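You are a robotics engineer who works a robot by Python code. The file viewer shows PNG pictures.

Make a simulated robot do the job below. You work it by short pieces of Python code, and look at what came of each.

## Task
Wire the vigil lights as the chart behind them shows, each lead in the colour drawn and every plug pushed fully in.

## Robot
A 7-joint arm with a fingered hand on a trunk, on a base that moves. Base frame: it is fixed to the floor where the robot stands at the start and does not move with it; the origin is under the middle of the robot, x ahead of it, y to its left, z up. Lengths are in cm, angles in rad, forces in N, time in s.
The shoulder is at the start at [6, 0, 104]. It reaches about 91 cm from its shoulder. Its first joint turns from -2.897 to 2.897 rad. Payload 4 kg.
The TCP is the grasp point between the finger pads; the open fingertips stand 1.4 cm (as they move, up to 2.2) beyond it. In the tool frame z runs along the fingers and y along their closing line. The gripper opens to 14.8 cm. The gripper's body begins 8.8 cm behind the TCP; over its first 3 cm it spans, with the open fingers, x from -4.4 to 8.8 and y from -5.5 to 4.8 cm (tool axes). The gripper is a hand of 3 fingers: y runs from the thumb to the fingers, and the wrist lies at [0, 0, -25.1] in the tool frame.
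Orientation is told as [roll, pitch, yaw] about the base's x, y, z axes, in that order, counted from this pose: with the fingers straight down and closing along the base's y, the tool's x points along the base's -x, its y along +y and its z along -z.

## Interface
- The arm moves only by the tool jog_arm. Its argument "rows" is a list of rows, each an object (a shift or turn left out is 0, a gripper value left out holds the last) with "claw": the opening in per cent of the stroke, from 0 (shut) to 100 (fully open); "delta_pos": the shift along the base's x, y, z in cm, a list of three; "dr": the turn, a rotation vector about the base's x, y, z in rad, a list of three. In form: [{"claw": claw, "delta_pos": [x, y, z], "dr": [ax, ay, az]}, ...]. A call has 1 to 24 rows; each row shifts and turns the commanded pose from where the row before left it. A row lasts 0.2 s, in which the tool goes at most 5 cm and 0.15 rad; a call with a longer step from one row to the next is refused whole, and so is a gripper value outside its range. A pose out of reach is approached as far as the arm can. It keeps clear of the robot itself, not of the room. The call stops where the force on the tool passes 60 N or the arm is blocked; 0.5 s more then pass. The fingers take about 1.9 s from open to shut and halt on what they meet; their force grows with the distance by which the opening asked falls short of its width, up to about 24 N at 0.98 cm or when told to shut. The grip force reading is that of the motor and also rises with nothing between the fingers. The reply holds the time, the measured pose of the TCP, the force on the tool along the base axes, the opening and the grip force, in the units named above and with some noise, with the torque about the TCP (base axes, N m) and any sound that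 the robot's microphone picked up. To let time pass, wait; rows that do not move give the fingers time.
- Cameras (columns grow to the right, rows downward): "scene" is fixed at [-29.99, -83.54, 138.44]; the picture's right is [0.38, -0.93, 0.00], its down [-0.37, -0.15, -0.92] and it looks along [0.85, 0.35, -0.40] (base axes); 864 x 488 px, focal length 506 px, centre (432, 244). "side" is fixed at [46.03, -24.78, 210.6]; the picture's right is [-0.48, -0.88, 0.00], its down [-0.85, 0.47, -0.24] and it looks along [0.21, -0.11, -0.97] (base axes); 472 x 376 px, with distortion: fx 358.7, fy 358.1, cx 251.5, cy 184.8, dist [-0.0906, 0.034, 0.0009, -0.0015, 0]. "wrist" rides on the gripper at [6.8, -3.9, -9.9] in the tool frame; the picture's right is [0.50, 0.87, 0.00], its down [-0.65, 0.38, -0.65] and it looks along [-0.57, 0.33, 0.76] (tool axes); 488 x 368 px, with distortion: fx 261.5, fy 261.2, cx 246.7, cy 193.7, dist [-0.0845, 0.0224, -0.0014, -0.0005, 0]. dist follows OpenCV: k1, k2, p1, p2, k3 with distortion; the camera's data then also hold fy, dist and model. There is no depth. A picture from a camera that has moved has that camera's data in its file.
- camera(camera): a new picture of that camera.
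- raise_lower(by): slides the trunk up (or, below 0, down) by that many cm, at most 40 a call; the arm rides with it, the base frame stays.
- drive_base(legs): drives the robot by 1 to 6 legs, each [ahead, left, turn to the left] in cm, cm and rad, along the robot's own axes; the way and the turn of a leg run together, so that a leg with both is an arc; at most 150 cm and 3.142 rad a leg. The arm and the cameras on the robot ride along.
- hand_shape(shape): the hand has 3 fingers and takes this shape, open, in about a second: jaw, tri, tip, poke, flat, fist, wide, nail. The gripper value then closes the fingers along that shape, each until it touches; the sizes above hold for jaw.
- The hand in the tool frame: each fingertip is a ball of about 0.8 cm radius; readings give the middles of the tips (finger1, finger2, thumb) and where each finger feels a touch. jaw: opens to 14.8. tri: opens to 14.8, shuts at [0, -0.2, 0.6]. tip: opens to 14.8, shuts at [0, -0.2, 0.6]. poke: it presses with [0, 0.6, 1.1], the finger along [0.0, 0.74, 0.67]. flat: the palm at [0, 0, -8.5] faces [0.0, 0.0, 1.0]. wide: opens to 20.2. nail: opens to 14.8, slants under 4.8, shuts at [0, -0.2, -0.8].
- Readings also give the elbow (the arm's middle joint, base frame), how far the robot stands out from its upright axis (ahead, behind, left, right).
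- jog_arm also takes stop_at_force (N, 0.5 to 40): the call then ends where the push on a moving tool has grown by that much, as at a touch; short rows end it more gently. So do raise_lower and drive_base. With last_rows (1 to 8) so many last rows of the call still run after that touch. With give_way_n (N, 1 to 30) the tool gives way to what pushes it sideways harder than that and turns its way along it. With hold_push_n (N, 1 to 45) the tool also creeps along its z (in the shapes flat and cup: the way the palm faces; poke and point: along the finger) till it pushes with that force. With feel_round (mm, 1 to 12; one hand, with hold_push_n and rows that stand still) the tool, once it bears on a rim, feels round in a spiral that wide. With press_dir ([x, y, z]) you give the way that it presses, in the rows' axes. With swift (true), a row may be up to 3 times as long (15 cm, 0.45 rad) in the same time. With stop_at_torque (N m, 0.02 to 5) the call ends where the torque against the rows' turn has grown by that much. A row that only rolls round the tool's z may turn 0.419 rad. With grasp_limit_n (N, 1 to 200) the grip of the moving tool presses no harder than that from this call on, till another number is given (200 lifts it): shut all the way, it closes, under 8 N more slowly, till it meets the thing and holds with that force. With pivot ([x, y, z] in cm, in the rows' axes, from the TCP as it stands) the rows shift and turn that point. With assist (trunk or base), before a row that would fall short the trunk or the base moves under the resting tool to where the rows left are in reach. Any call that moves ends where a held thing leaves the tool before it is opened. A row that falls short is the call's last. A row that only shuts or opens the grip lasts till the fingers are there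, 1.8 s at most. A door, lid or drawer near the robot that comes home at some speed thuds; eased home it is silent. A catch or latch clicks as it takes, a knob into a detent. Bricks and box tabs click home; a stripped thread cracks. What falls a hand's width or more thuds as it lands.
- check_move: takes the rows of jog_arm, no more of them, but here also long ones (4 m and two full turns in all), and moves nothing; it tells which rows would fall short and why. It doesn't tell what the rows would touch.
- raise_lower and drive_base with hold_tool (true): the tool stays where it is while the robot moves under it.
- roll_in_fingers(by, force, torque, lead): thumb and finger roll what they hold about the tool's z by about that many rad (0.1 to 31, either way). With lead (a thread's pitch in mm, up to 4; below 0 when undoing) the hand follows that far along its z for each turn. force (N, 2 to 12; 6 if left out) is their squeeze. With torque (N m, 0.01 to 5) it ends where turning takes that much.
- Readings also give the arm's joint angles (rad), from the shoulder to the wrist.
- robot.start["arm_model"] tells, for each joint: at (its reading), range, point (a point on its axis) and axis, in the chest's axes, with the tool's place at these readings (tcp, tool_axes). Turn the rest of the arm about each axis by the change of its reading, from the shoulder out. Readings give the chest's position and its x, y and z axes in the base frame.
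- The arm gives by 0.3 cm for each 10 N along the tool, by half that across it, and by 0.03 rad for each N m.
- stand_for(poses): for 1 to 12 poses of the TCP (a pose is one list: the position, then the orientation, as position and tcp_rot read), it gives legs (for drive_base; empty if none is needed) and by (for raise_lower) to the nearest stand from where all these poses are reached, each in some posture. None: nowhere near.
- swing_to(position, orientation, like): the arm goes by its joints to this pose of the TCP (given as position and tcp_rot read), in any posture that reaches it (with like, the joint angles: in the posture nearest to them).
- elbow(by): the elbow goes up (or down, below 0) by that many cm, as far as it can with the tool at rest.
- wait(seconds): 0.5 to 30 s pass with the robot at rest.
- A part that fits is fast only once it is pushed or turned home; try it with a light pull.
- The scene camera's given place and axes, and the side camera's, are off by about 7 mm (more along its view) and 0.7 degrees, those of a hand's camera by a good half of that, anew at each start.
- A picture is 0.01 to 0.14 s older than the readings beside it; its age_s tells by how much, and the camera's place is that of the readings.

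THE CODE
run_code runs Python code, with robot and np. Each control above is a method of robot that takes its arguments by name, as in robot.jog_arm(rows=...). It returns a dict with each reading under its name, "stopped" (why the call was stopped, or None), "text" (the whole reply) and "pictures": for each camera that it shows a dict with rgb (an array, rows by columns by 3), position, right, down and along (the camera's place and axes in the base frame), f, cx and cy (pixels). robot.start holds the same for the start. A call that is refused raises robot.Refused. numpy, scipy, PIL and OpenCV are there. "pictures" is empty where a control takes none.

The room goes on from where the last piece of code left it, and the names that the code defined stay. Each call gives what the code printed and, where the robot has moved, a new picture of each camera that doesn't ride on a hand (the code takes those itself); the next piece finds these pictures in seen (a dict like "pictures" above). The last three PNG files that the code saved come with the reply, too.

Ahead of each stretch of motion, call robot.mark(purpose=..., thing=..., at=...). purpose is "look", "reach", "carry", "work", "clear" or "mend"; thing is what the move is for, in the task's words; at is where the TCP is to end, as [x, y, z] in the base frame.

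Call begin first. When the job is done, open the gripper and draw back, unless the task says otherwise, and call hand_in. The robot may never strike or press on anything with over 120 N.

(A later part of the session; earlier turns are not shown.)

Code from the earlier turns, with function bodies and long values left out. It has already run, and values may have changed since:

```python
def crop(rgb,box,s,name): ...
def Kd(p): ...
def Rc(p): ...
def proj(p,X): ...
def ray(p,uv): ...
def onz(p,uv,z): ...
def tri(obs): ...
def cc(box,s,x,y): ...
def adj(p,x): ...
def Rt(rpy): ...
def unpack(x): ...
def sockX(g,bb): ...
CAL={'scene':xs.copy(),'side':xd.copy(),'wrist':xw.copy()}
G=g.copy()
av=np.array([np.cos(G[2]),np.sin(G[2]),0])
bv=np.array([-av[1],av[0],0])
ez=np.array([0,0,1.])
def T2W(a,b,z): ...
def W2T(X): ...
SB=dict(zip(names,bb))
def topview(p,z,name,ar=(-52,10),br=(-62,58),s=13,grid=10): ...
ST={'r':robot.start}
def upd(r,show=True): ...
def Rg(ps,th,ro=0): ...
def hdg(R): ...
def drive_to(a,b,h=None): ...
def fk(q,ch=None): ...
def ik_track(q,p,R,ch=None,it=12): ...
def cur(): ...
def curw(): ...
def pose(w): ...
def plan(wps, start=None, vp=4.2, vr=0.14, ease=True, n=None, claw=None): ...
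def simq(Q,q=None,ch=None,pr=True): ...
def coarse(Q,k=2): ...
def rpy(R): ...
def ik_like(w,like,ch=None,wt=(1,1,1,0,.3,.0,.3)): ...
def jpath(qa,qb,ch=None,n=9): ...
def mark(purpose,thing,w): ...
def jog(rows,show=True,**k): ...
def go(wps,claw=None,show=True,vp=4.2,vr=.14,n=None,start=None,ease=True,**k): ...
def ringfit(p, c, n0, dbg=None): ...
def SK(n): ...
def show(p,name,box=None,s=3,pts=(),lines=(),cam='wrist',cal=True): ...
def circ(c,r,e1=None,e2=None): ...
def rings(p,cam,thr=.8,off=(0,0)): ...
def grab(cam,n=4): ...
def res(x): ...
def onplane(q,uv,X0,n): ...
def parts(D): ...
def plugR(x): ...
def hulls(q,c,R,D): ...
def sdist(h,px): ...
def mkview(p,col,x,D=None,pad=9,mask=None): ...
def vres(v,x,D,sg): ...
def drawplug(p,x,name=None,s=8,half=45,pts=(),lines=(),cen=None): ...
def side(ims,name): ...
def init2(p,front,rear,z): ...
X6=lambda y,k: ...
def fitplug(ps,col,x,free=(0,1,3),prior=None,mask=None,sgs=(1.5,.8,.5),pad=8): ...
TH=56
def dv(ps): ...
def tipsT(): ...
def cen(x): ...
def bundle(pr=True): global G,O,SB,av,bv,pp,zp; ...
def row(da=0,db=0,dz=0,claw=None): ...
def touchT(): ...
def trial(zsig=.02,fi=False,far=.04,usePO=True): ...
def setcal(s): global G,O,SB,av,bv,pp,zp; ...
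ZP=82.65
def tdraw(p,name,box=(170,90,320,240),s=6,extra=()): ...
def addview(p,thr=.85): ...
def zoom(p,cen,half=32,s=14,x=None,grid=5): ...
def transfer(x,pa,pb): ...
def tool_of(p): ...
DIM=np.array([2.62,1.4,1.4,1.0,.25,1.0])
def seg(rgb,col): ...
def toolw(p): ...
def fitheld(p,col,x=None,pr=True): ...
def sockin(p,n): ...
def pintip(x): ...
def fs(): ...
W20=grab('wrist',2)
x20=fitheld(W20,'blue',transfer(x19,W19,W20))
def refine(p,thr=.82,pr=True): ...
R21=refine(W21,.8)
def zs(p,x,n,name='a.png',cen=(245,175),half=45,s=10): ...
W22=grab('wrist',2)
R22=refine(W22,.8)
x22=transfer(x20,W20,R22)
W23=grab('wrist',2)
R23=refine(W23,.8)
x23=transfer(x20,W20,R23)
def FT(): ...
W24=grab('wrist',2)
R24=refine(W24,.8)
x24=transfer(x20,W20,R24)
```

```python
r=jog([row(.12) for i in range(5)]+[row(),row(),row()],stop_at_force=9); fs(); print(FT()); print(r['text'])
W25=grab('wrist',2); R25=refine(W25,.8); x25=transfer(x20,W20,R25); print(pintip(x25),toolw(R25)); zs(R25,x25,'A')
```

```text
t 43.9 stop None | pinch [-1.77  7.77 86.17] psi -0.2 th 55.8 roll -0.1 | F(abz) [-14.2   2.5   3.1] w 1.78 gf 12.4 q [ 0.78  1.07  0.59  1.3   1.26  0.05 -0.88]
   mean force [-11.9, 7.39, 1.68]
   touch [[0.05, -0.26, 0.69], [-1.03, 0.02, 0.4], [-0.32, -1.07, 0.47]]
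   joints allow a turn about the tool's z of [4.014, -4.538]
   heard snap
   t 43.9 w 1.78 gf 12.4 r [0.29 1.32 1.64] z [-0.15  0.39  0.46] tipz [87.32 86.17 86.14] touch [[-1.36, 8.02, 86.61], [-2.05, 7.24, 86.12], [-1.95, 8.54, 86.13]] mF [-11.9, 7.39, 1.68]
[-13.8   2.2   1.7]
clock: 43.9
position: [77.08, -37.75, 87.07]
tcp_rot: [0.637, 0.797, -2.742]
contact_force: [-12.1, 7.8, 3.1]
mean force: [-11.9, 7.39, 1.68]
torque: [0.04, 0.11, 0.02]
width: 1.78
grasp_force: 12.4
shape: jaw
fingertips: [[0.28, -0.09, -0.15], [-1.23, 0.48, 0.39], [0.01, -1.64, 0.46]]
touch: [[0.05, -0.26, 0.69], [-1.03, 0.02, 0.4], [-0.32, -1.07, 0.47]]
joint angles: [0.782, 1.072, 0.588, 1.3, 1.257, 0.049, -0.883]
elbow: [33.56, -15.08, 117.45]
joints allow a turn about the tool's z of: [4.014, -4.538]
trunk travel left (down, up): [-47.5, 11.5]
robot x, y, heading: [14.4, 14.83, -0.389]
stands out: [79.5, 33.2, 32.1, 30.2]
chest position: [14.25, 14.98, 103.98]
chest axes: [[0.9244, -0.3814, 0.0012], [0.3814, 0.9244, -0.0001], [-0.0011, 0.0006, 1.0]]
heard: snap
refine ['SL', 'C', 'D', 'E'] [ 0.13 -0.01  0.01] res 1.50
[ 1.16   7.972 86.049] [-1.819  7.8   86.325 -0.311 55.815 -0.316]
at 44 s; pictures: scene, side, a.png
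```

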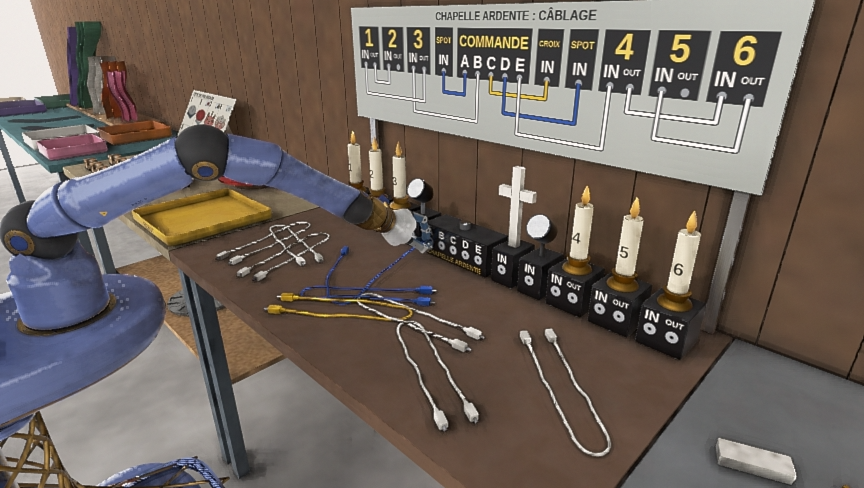

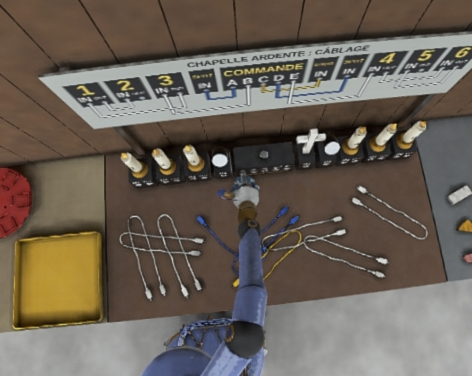

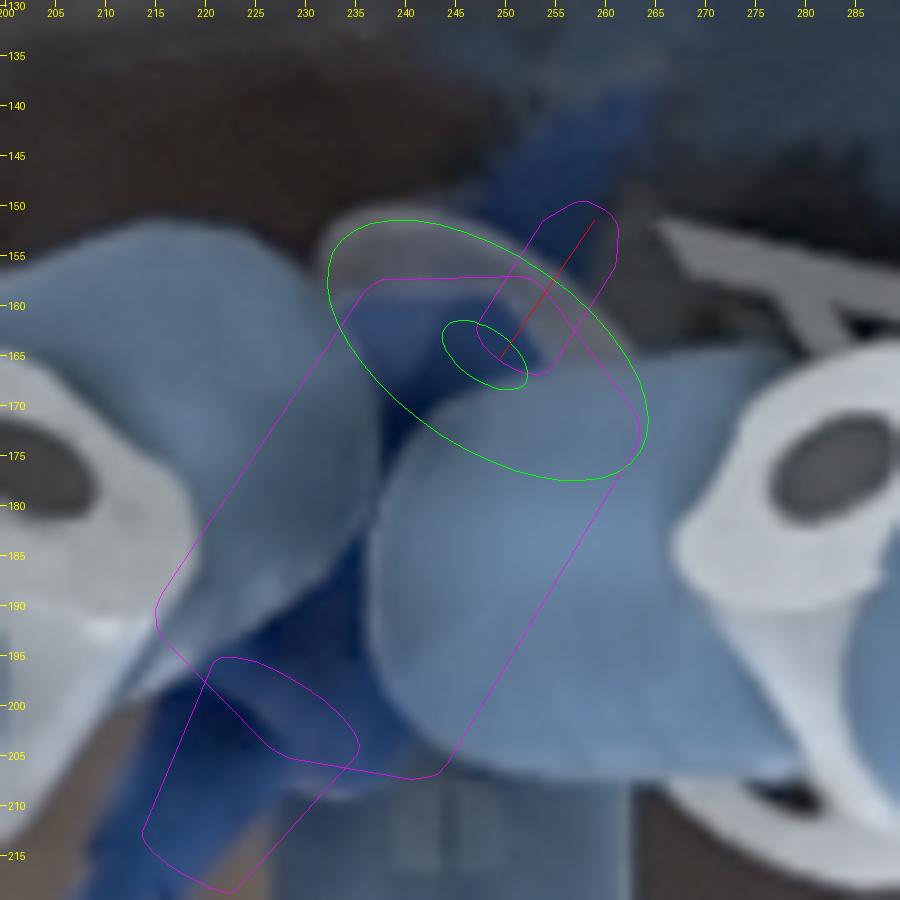

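```python
r=jog([row(-.2),row(-.2),row(-.15),row(-.12),row(),row(),row()]); fs(); print(FT())
W26=grab('wrist',2); R26=refine(W26,.8); xs_=np.array([0,SB['A'],G[3],0,0,0]); zs(R26,xs_,'A')
D1=grab('side',4); topview(adj(D1,CAL['side']),ZP,'b.png',ar=(-48,4),br=(-30,55),s=16)
```

```text
t 45.5 stop None | pinch [-2.03  7.81 86.19] psi -0.3 th 56.2 roll -0.1 | F(abz) [-0.3  0.6  0.8] w 1.58 gf 11.9 q [ 0.83  1.09  0.68  1.32  1.24  0.   -0.92]
   mean force [-0.01, 1.58, 2.54]
   touch [[-0.03, 0.03, 0.75], [-0.91, 0.26, 0.51], [-0.35, -1.01, 0.47]]
   joints allow a turn about the tool's z of [5.585, -6.109]
   t 45.5 w 1.58 gf 11.9 r [0.41 1.39 1.51] z [0.06 0.54 0.48] tipz [87.37 86.16 86.17] touch [[-1.54, 7.77, 86.66], [-2.1, 7.13, 86.26], [-2.21, 8.51, 86.16]] mF [-0.01, 1.58, 2.54]
[-0.6  1.5  2.5]
refine ['SL', 'C', 'D'] [ 0.04  0.03 -0.04] res 0.13
at 46 s; pictures: scene, side, a.png, b.png
```

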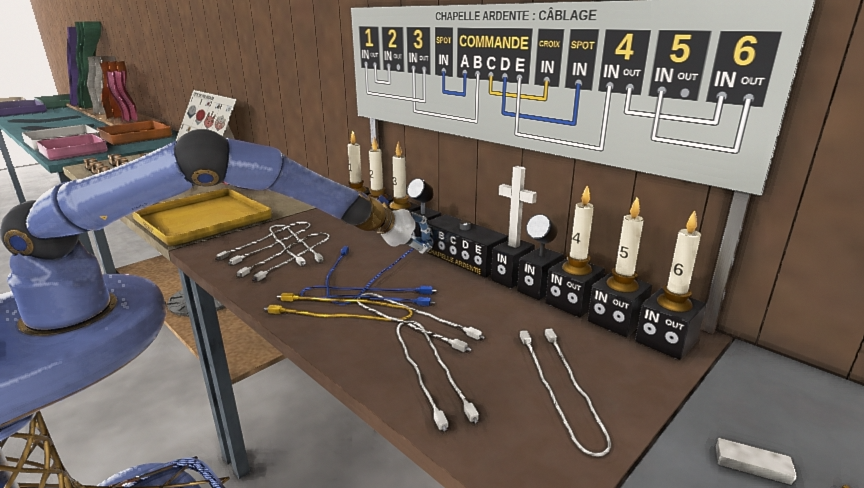

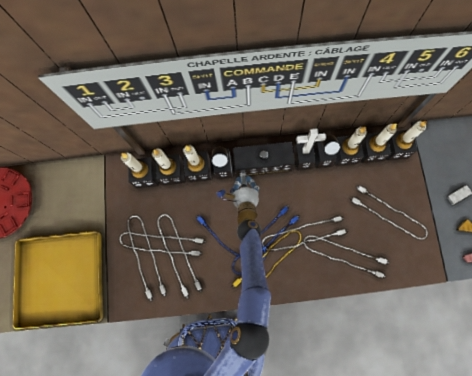

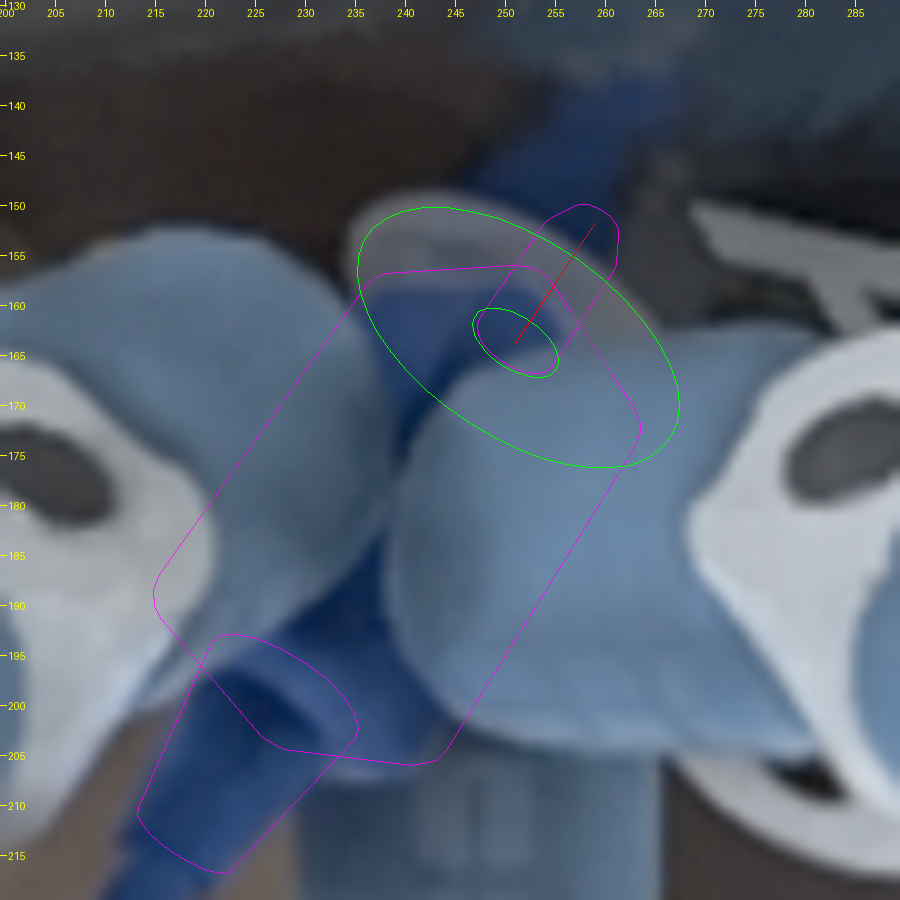

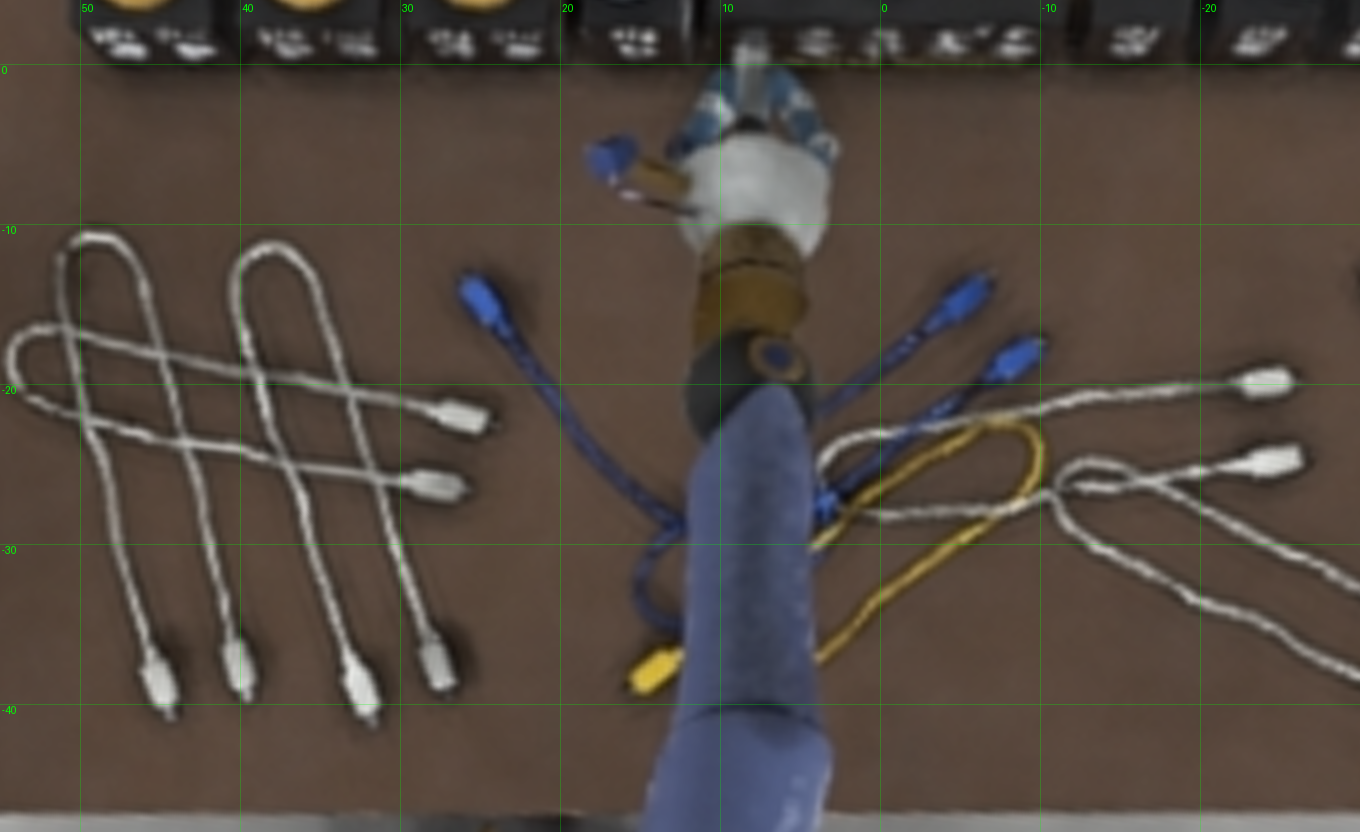

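```python
r=jog([row(-.15),row(-.15),row(),row(),row()]); fs(); print(FT())
W27=grab('wrist',2); R27=refine(W27,.8); zs(R27,xs_,'A')
```

```text
t 46.6 stop None | pinch [-2.15  7.94 86.19] psi -0.4 th 56.2 roll -0.2 | F(abz) [5.4 0.4 1.4] w 1.54 gf 11.7 q [ 0.86  1.11  0.73  1.33  1.21 -0.03 -0.94]
   mean force [3.95, -2.32, 0.95]
   touch [[0.05, 0.24, 0.94], [-0.9, 0.27, 0.45], [-0.31, -0.97, 0.54]]
   joints allow a turn about the tool's z of [4.887, -4.887]
   t 46.6 w 1.54 gf 11.7 r [0.52 1.43 1.33] z [-0.02  0.51  0.43] tipz [87.5  86.23 86.27] touch [[-1.4, 7.76, 86.7], [-2.26, 7.26, 86.31], [-2.24, 8.63, 86.16]] mF [3.95, -2.32, 0.95]
[ 4.5 -0.6  1. ]
refine ['SL', 'C', 'D'] [ 0.03 -0.01  0.05] res 0.10
at 47 s; pictures: scene, side, a.png
```

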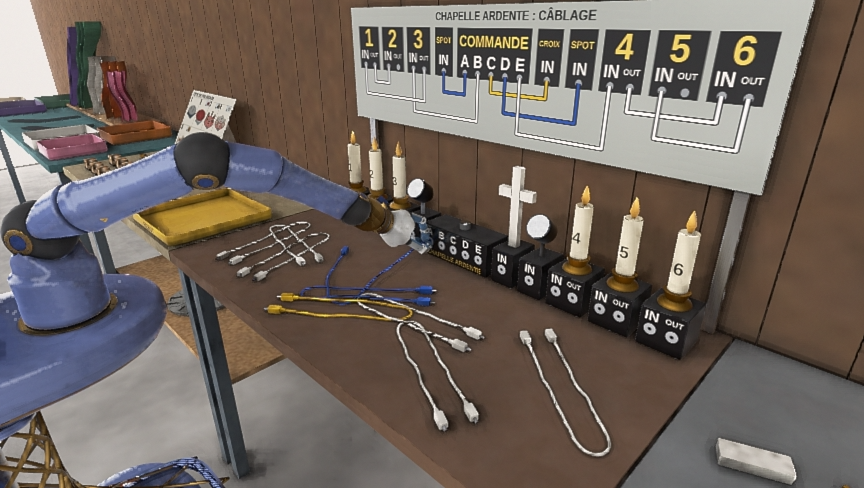

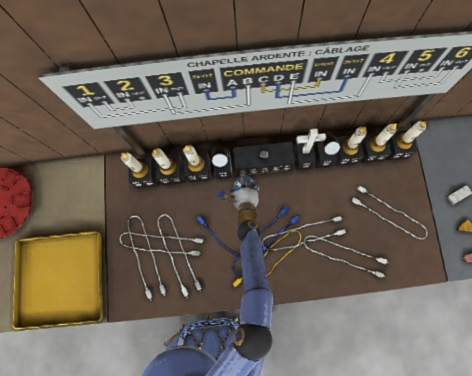

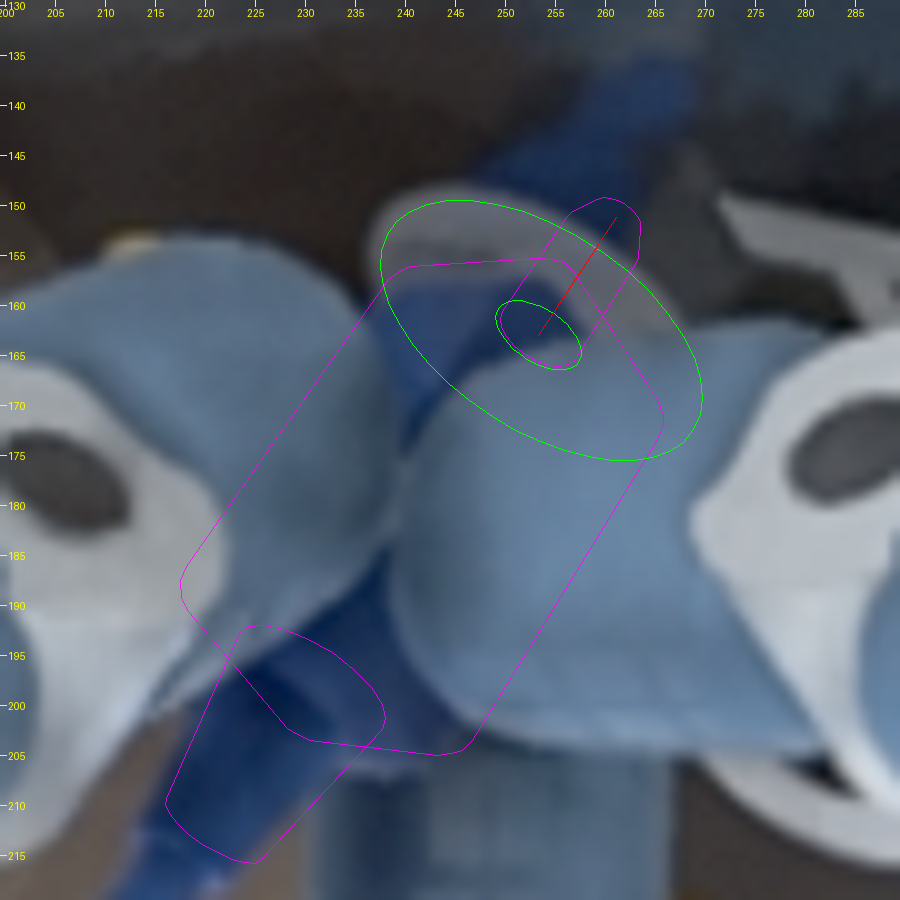

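```python
w=curw(); ST['psi']=w[3]
mark('clear','blue lead',(-5.5,8.6,87.8,0,TH))
r=jog([row(claw=17),row(-.5,0,.15),row(-1.2,.1,.6),row(-1.5,.5,.8,22)]); fs()
W28=grab('wrist',3); R28=refine(W28,.8)
x28,e=fitplug([R28],'blue',xs_,free=(0,3,4)); print(x28,e)
c=proj(adj(R28,CAL['wrist']),T2W(-1,SB['A'],G[3]))[0].astype(int)
side([zs(R28,xs_,'A',None,tuple(c),36,10),zoom(R28,tuple(c),36,10)],'a.png')
crop(grab('scene',6)['rgb'],(390,215,460,270),14,'b.png')
```

```text
t 49.1 stop None | pinch [-5.42  8.44 87.64] psi -0.3 th 56.1 roll -0.2 | F(abz) [ 0.6 -0.3  0.6] w 3.23 gf 0.1 q [ 1.03  1.11  0.93  1.5   1.07 -0.16 -0.92]
   joints allow a turn about the tool's z of [4.887, -5.061]
   t 49.1 w 3.23 gf 0.1 r [2.43 2.37 2.38] z [0.59 0.61 0.63] tipz [90.22 87.17 87.18] touch [] mF None
refine ['SL', 'C', 'D', 'E', 'X'] [-0.05 -0.01  0.17] res 0.56
[ 0.199  8.001 85.947 14.627 20.082  0.   ] 0.24422606722775958
at 49 s; pictures: scene, side, a.png, b.png
```

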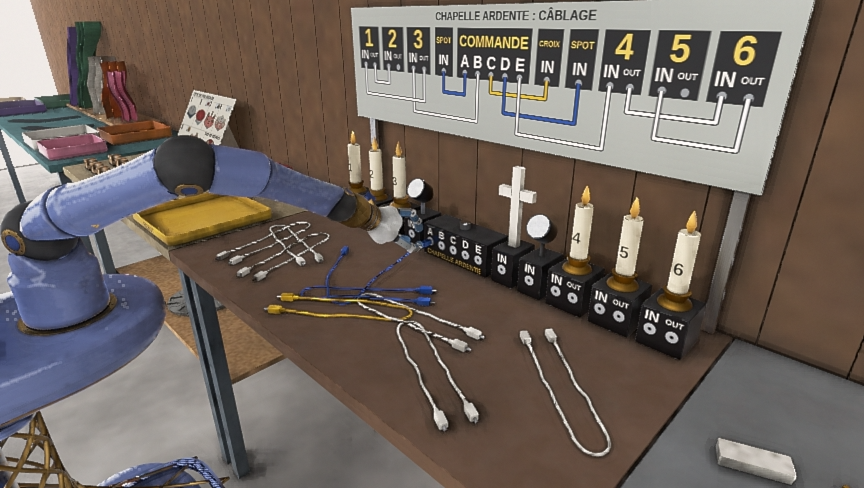

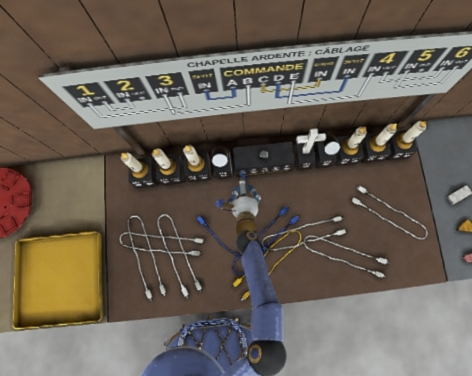

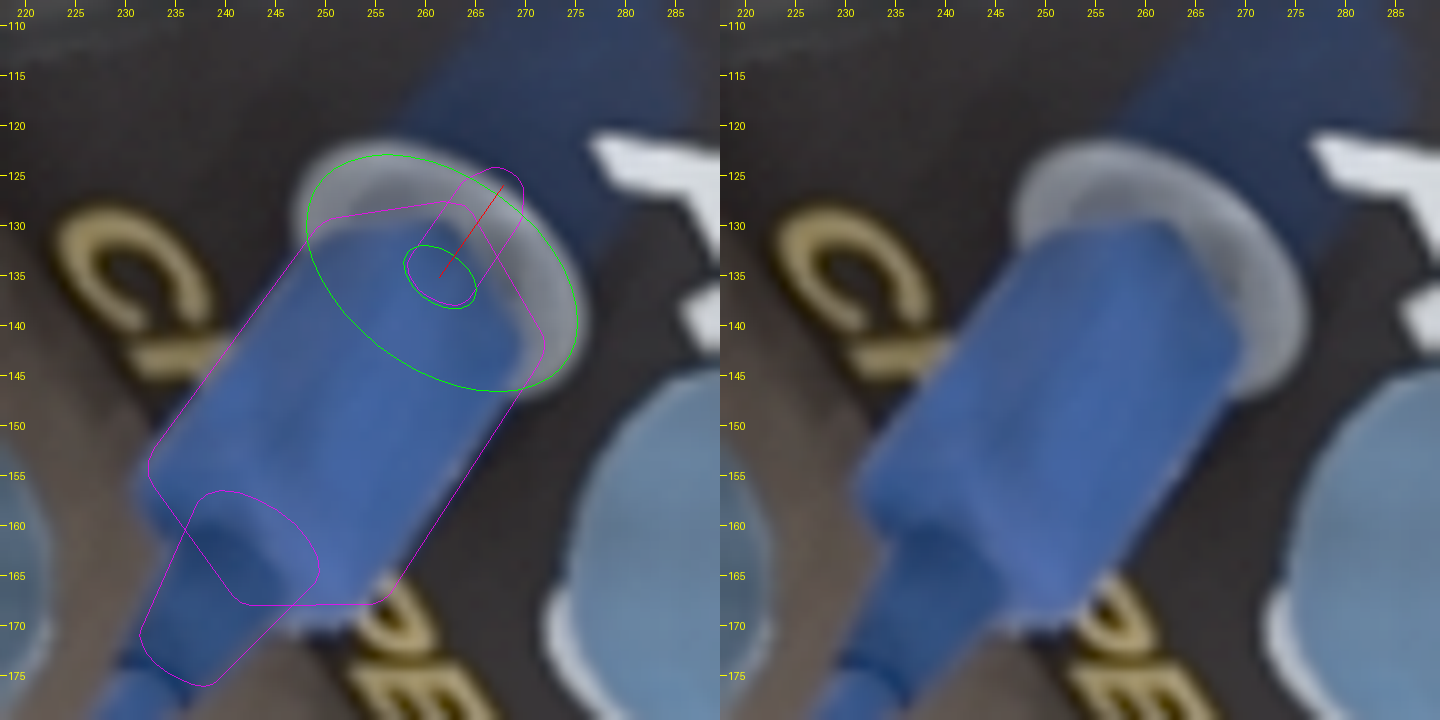

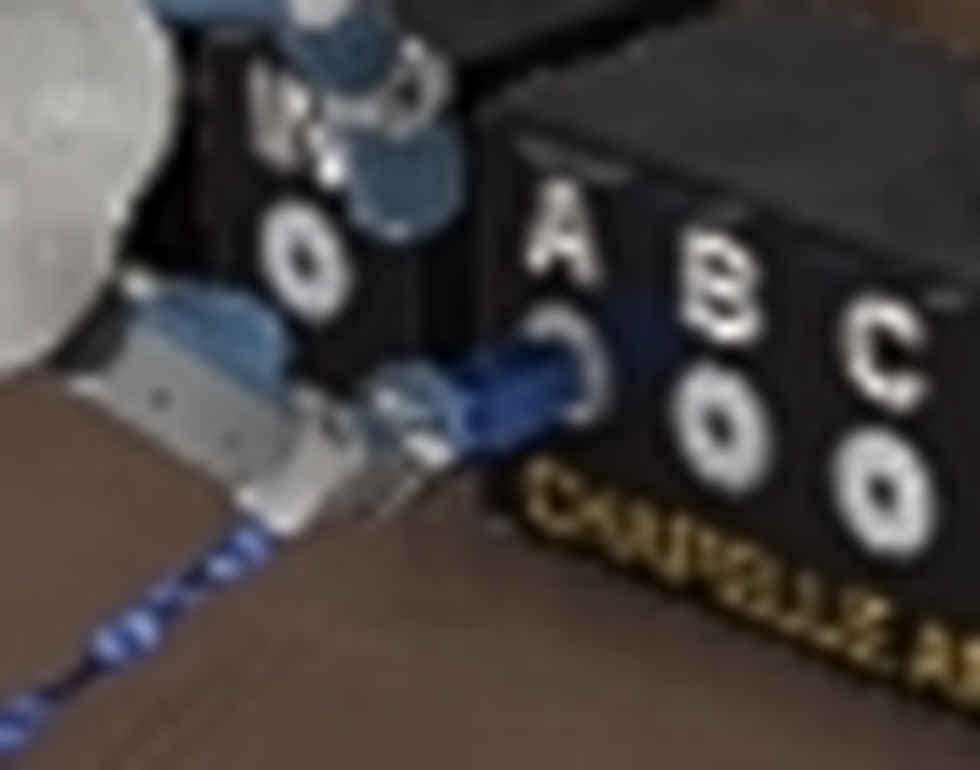

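```python
def pregrasp(x,th=None,back=3.0,up=2.0):
    gp=np.array(x[:2])-2.0*dv(x[3]); return (*(gp-back*dv(x[3])),82.9+up,x[3],TH if th is None else th)
def lookplug(col,x,name='a.png',free=(0,1,3)):
    p=grab('wrist',3); x=np.array(x,float); x,e=fitplug([p],col,x,free=free,sgs=(3,1.5),pad=14); x,e=fitplug([p],col,x,free=free,sgs=(.8,.5),pad=6)
    print('plug',x.round(2),'rms %.2f'%e,'tool(cam)',toolw(p).round(2),'read',curw().round(2))
    c=proj(adj(p,CAL['wrist']),cen(x))[0].astype(int); side([zoom(p,tuple(c),45,8,x),show(p,None,s=2)],name); return p,x
xp=np.array([-13.9,25.65,ZP,41,0,0]); pg=pregrasp(xp)
mark('reach','blue lead',(*(xp[:2]-2*dv(xp[3])),82.9,xp[3],TH))
ST['psi']=0
r=go([(-12,15,88.5,20,TH),pg],vp=3.2,vr=.12)
Wp,xp=lookplug('blue',xp)
```

```text
t 51.2 stop None | pinch [-18.04  22.64  85.  ] psi 41.3 th 56.2 roll 0.0 | F(abz) [ 0.2 -0.9  0.6] w 3.29 gf 0.0 q [ 1.11  0.97  0.79  1.8   0.84  0.45 -1.09]
   joints allow a turn about the tool's z of [4.363, -3.491]
plug [-13.98  25.59  82.65  37.93   0.     0.  ] rms 0.09 tool(cam) [-18.09  22.58  85.    41.18  56.16  -0.  ] read [-18.04  22.64  85.    41.31  56.17   0.  ]
at 51 s; pictures: scene, side, a.png
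```

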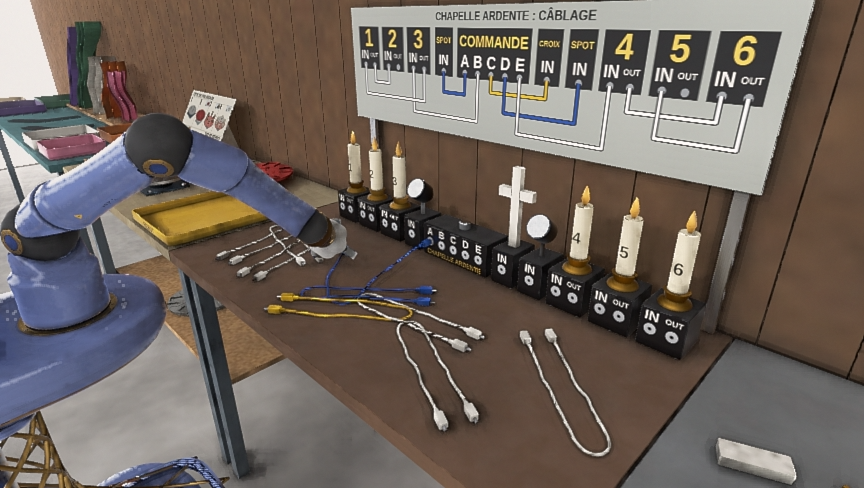

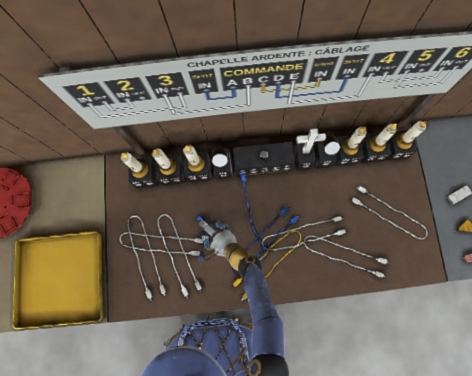

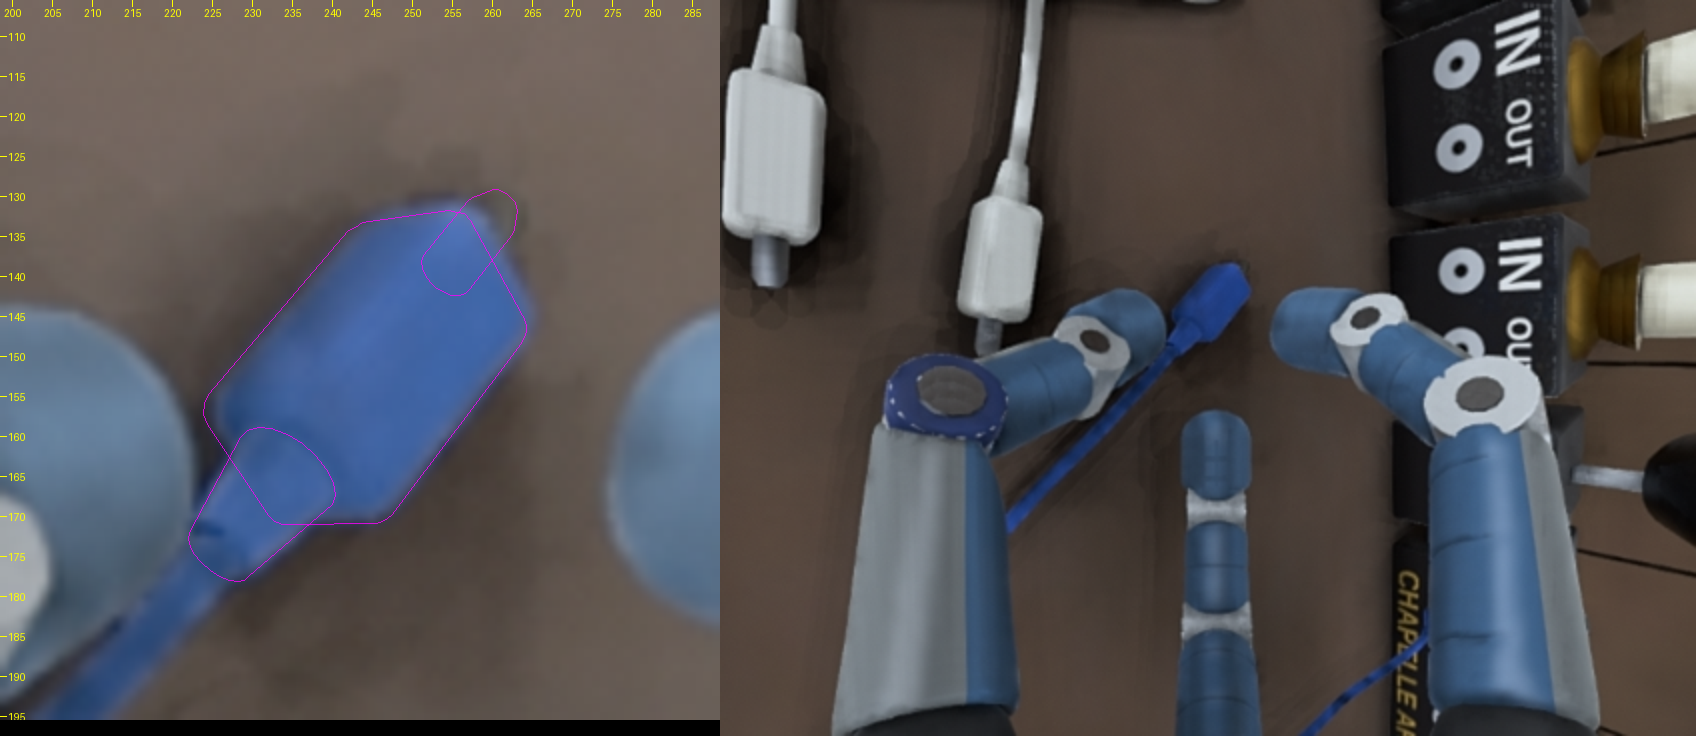

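```python
def mkview(p,col,x,D=None,pad=9,mask=None):
    D=DIM if D is None else D
    q=adj(p,CAL['wrist']); hs=hulls(q,T2W(*x[:3]),plugR(x),D); al=np.vstack(hs); H,Wd=p['rgb'].shape[:2]
    lo=np.maximum(al.min(0)-pad,0).astype(int); hi=np.minimum(al.max(0)+pad,[Wd-1,H-1]).astype(int)
    U,V=np.meshgrid(np.arange(lo[0],hi[0]+1),np.arange(lo[1],hi[1]+1)); px=np.c_[U.ravel(),V.ravel()]
    body,anyp,fing=seg(p['rgb'],col); sds=[sdist(h,px) for h in hs]; sd=np.minimum(sds[0],sds[2])
    ok=(sd<pad)&~fing[px[:,1],px[:,0]]
    if mask is not None: ok&=~mask[px[:,1],px[:,0]]
    rear=proj(q,T2W(*x[:3])+plugR(x)@[-D[0]-D[5]*.8,0,0])[0]; ax=proj(q,T2W(*x[:3]))[0]-rear; ax/=np.linalg.norm(ax); ok&=((px-rear)@ax>0)
    if col=='white': ok&=~((sds[1]<2.5)&(sds[0]>-2))
    return dict(q=q,px=px[ok].astype(float),t=body[px[:,1],px[:,0]][ok],w=np.ones(ok.sum()))
def vres(v,x,D,sg):
    hs=hulls(v['q'],T2W(*x[:3]),plugR(x),D); sd=np.minimum(sdist(hs[0],v['px']),sdist(hs[2],v['px'])); return (1/(1+np.exp(np.clip(sd/sg,-30,30)))-v['t'])*v['w']
xp,e=fitplug([Wp],'blue',xp,sgs=(.8,.5),pad=6); print(xp,e)
x28,e=fitplug([R28],'blue',xs_,free=(0,),sgs=(.8,.5),pad=3); print('seated',x28,e)
x20n=fitheld(W20,'blue',x20); print(pintip(transfer(x20n,W20,R21)),pintip(transfer(x20n,W20,R22)))
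def grasp(p,x,th,back=2.05,lim=12,zf=82.82):
    w=curw(); off=(w-toolw(p))[:2]; ps=x[3]+360*np.round((ST['psi']-x[3])/360)
    gp=np.array(x[:2])-back*dv(ps)+off; ST['thg']=th
    rows,Q=plan([(*(gp-.7*dv(ps)),84.15,ps,th),(*gp,zf+.45,ps,th)],vp=1.3,vr=.09)
    r=jog(rows+[row(),row(dz=-.15,claw=6),row(dz=-.15),row(dz=-.15),row(),row(),row()],grasp_limit_n=lim); ST['psi']=ps; fs(); print(FT())
    return r
r=grasp(Wp,xp,48)
Wg=grab('wrist',2); ST['held']=True; xg,e=fitplug([Wg],'blue',xp,sgs=(1.5,.8,.5),pad=5); ST['held']=False; print(xg,e); side([zoom(Wg,(238,185),45,8,xg),show(Wg,None,s=2)],'a.png')
```

```text
[-13.949  25.605  82.65   37.708   0.      0.   ] 0.07632688569335602
seated [-0.108  8.001 85.947  0.     0.     0.   ] 0.06833625793635591
plug [-2.94  8.25 86.26  4.04  8.87 -0.42] rms 0.27 pinch in plug [-2.05  0.    0.33]
[-0.569  8.032 86.318] [ 0.022  8.051 86.443]
t 53.9 stop None | pinch [-15.24  24.28  82.96] psi 37.7 th 48.0 roll -0.0 | F(abz) [ 0.  -0.9  2.7] w 1.54 gf 11.9 q [ 0.89  0.92  0.65  1.74  0.82  0.36 -0.89]
   mean force [-0.77, -0.65, 2.04]
   touch [[0.2, 0.15, 0.96], [-0.95, 0.4, 0.46], [-0.31, -0.76, 0.49]]
   joints allow a turn about the tool's z of [4.189, -3.665]
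   t 53.9 w 1.54 gf 11.9 r [0.55 1.5  1.28] z [0.11 0.44 0.48] tipz [84.21 83.11 83.07] touch [[-14.51, 24.8, 83.41], [-14.78, 23.59, 83.1], [-15.59, 24.64, 83.06]] mF [-0.77, -0.65, 2.04]
[-0.5 -0.9  2. ]
[-13.495  25.596  82.65   41.888   0.      0.   ] 0.19238468832515188
at 54 s; pictures: scene, side, a.png
```

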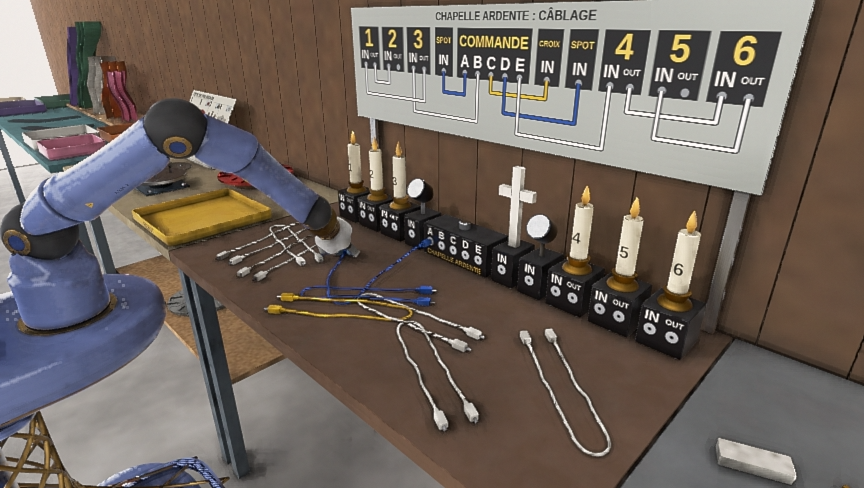

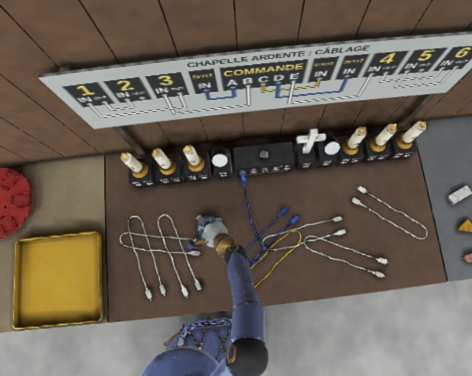

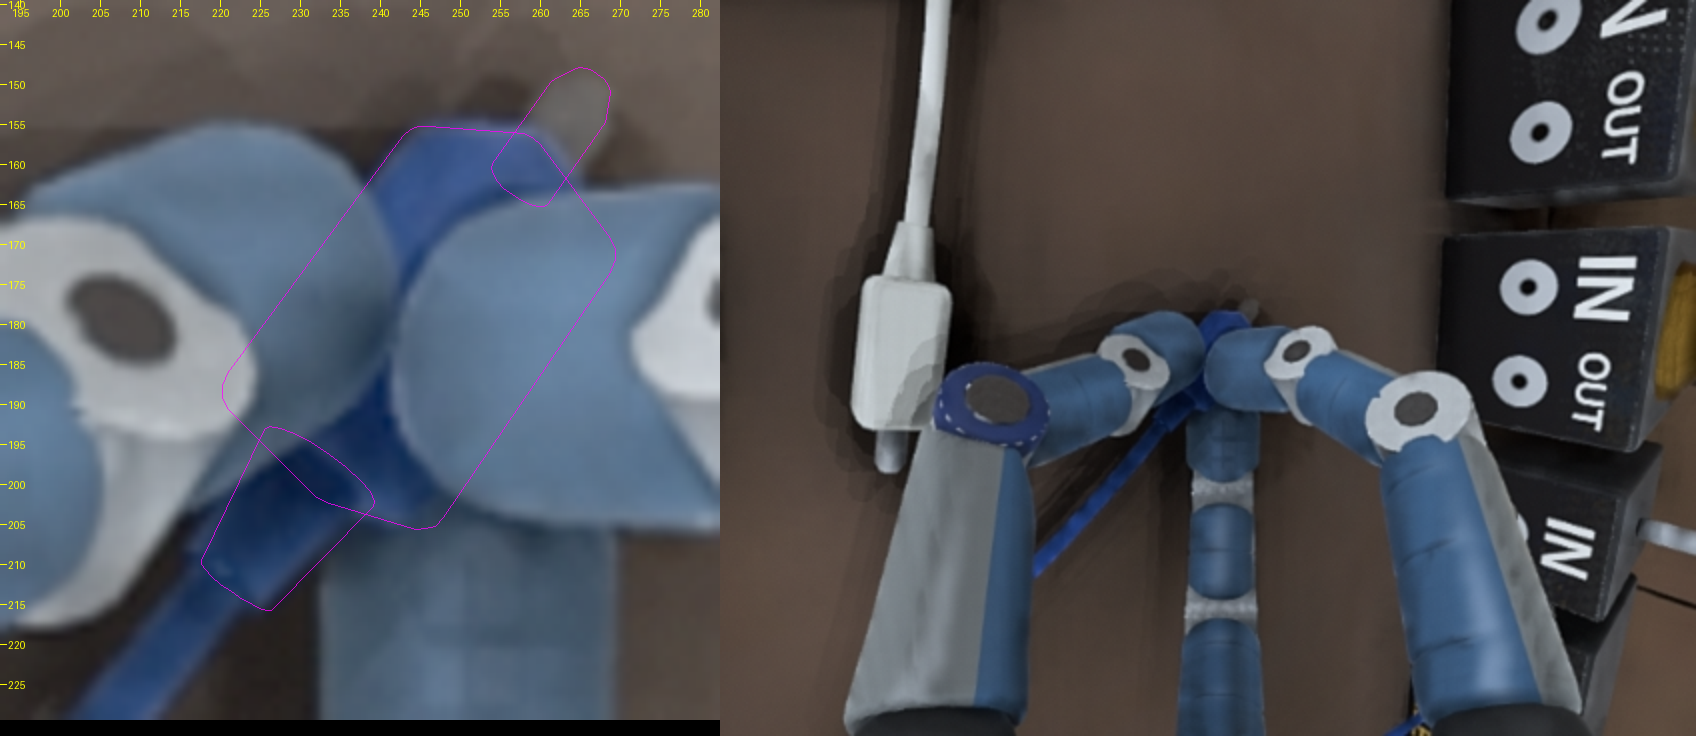

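```python
def carry(n,thing,via=(),th=None,vp=3.0,vr=.12,dist=2.0):
    w=curw(); w[3]+=360*np.round((ST['psi']-w[3])/360); th=ST['thg'] if th is None else th
    tgt=(-3.05-dist,SB[n]-.12,G[3]+.35,0,th); mark('carry',thing,tgt)
    w1=w.copy(); w1[2]+=1.0
    rows,Q=plan(list(via)+[tgt],start=w1,vp=vp,vr=vr); rows=[row(dz=.4),row(dz=.6)]+rows
    while len(rows)>24:
        r=jog(rows[:22],False); rows=rows[22:]
        if r['stopped']: upd(r); fs(); return r
    r=jog(rows); ST['psi']=0; fs(); return r
def prelook(col,n,xg,Wg,name='a.png'):
    p=grab('wrist',3); p=refine(p); x=transfer(xg,Wg,p); print('as gripped',x.round(2),'pin',pintip(x).round(2),'socket',round(SB[n],2),round(G[3],2),'pin px',proj(adj(p,CAL['wrist']),T2W(*pintip(x)))[0].round(1))
    side([zoom(Wg,(243,178),42,9,xg),zs(p,x,n,None,(243,178),42,9)],name); return p,x
w=curw()
r=carry('SL','blue lead',via=[(w[0]+.6,w[1]-.5,85.8,34,48),(-9,18,86.8,10,48)])
Wi,xi=prelook('blue','SL',xg,Wg)
```

```text
t 56.3 stop None | pinch [-5.1  14.82 85.86] psi 0.0 th 47.7 roll 0.3 | F(abz) [ 0.8 -0.7 -0.1] w 1.51 gf 12.0 q [ 0.57  0.88  0.35  1.49  1.1   0.06 -0.48]
   touch [[-0.49, 0.09, 0.58], [-0.9, 0.3, 0.5], [-0.37, -0.96, 0.5]]
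   joints allow a turn about the tool's z of [3.665, -4.887]
   t 56.3 w 1.51 gf 12.0 r [0.17 1.53 1.28] z [-0.11  0.37  0.48] tipz [86.97 86.05 85.97] touch [[-4.91, 14.49, 86.1], [-5.14, 14.11, 85.96], [-5.25, 15.46, 85.84]] mF None
refine ['SL'] [ 0.03 -0.04  0.06] res 0.10
as gripped [-2.72 14.82 85.48  4.04 -0.22  0.3 ] pin [-1.72 14.89 85.48] socket 15.01 85.95 pin px [266.5 149.9]
at 56 s; pictures: scene, side, a.png
```

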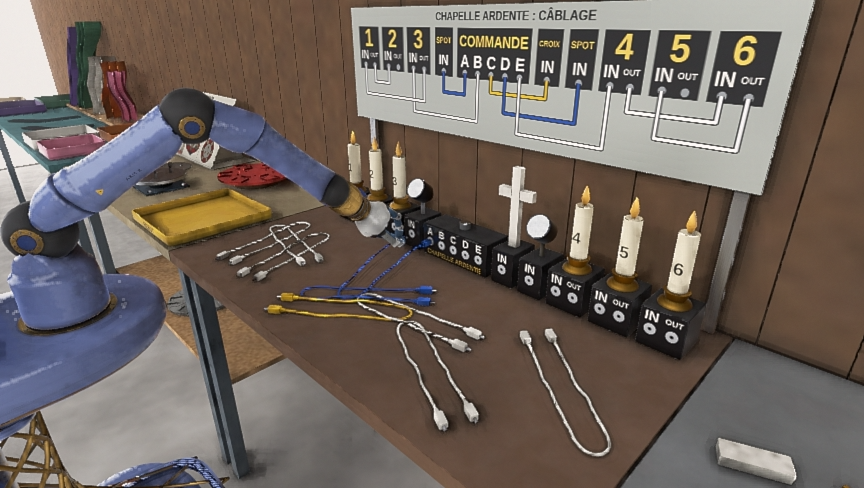

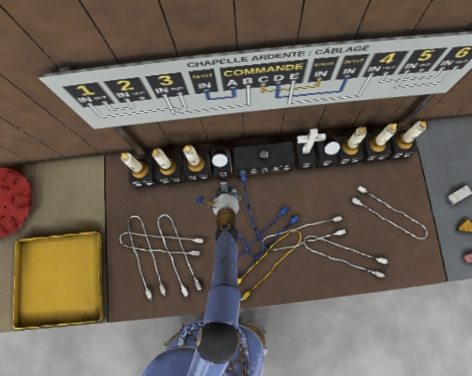

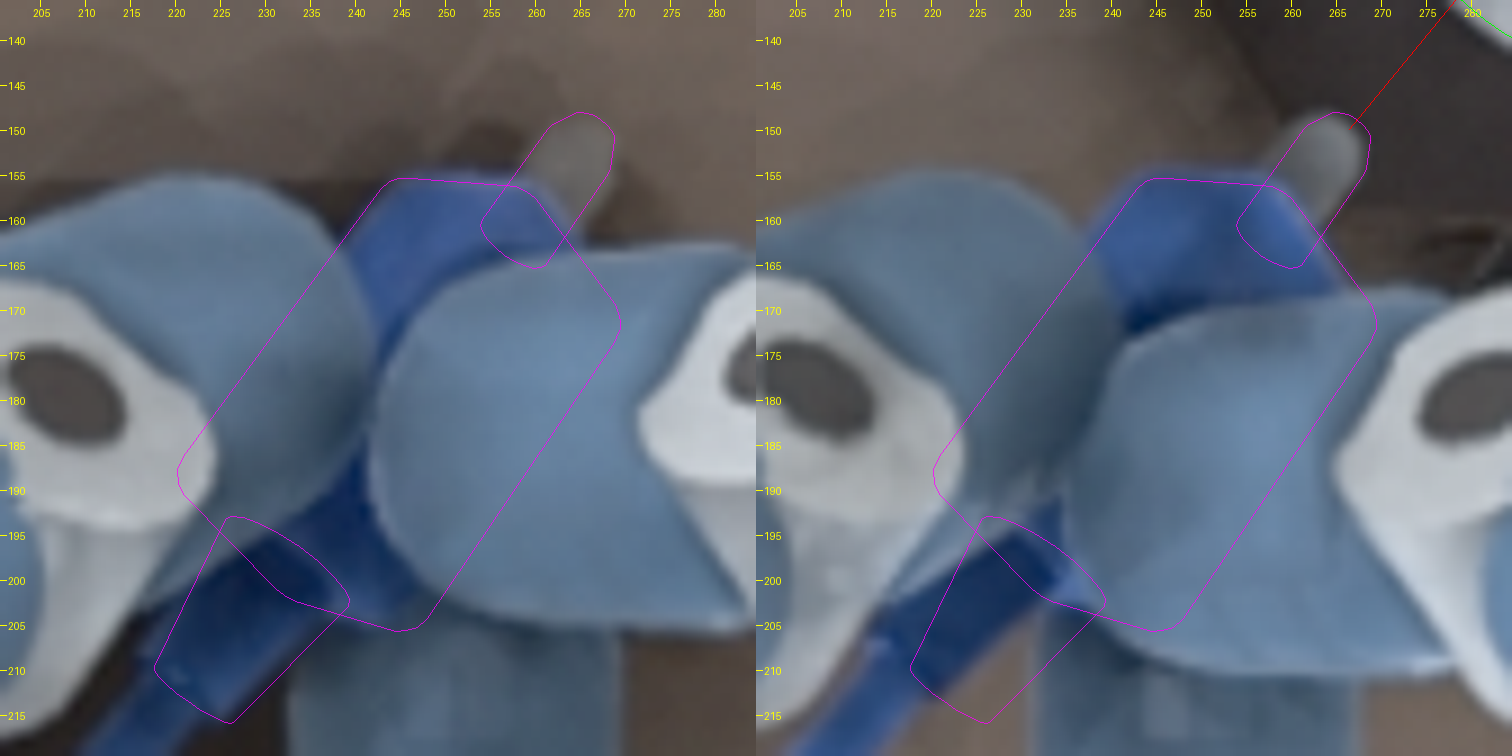

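```python
def repin(p,x,uv):
    # shift the plug in its own vertical plane so that the pin tip falls on pixel uv
    t=T2W(*pintip(x)); n=plugR(x)[:,1]; X=onplane(adj(p,CAL['wrist']),uv,t,n); y=np.array(x,float); y[:3]+=W2T(X)-W2T(t); return y
def near(n,thing,p,x,gap=.45,name='a.png'):
    pt=pintip(x); d=np.array([-gap,SB[n],G[3]])-pt; print('shift',d.round(2)); w=curw(); mark('work',thing,(-2.0,w[1]+d[1],w[2]+d[2],0,w[4]))
    jog([row(d[0]*.35,d[1]*.6,d[2]*.6),row(d[0]*.4,d[1]*.4,d[2]*.4),row(d[0]*.25),row()]); fs()
    p2=refine(grab('wrist',2),.8); x2=transfer(x,p,p2); print('pin',pintip(x2).round(2),'socket',round(SB[n],2),round(G[3],2),'pin px',proj(adj(p2,CAL['wrist']),T2W(*pintip(x2)))[0].round(1))
    side([zoom(p,(248,175),42,9,x),zs(p2,x2,n,None,(248,175),42,9)],name); return p2,x2
xi=repin(Wi,xi,(265.3,150))
Wn,xn=near('SL','blue lead',Wi,xi)
```

```text
shift [1.29 0.12 0.56]
t 57.3 stop None | pinch [-3.84 15.06 86.65] psi -0.0 th 47.8 roll 0.2 | F(abz) [-0.4  0.6  0. ] w 1.51 gf 11.7 q [ 0.47  0.87  0.22  1.44  1.1   0.14 -0.38]
   touch [[-0.41, 0.1, 0.54], [-0.88, 0.37, 0.45], [-0.32, -0.93, 0.49]]
   joints allow a turn about the tool's z of [3.491, -4.712]
   t 57.3 w 1.51 gf 11.7 r [0.17 1.53 1.28] z [-0.11  0.37  0.48] tipz [87.76 86.84 86.76] touch [[-3.63, 14.77, 86.97], [-3.88, 14.3, 86.83], [-3.96, 15.71, 86.68]] mF None
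refine ['3O', 'SL'] [ 0.08 -0.03 -0.06] res 0.26
pin [-0.57 14.96 86.25] socket 15.01 85.95 pin px [265.3 150. ]
at 57 s; pictures: scene, side, a.png
```

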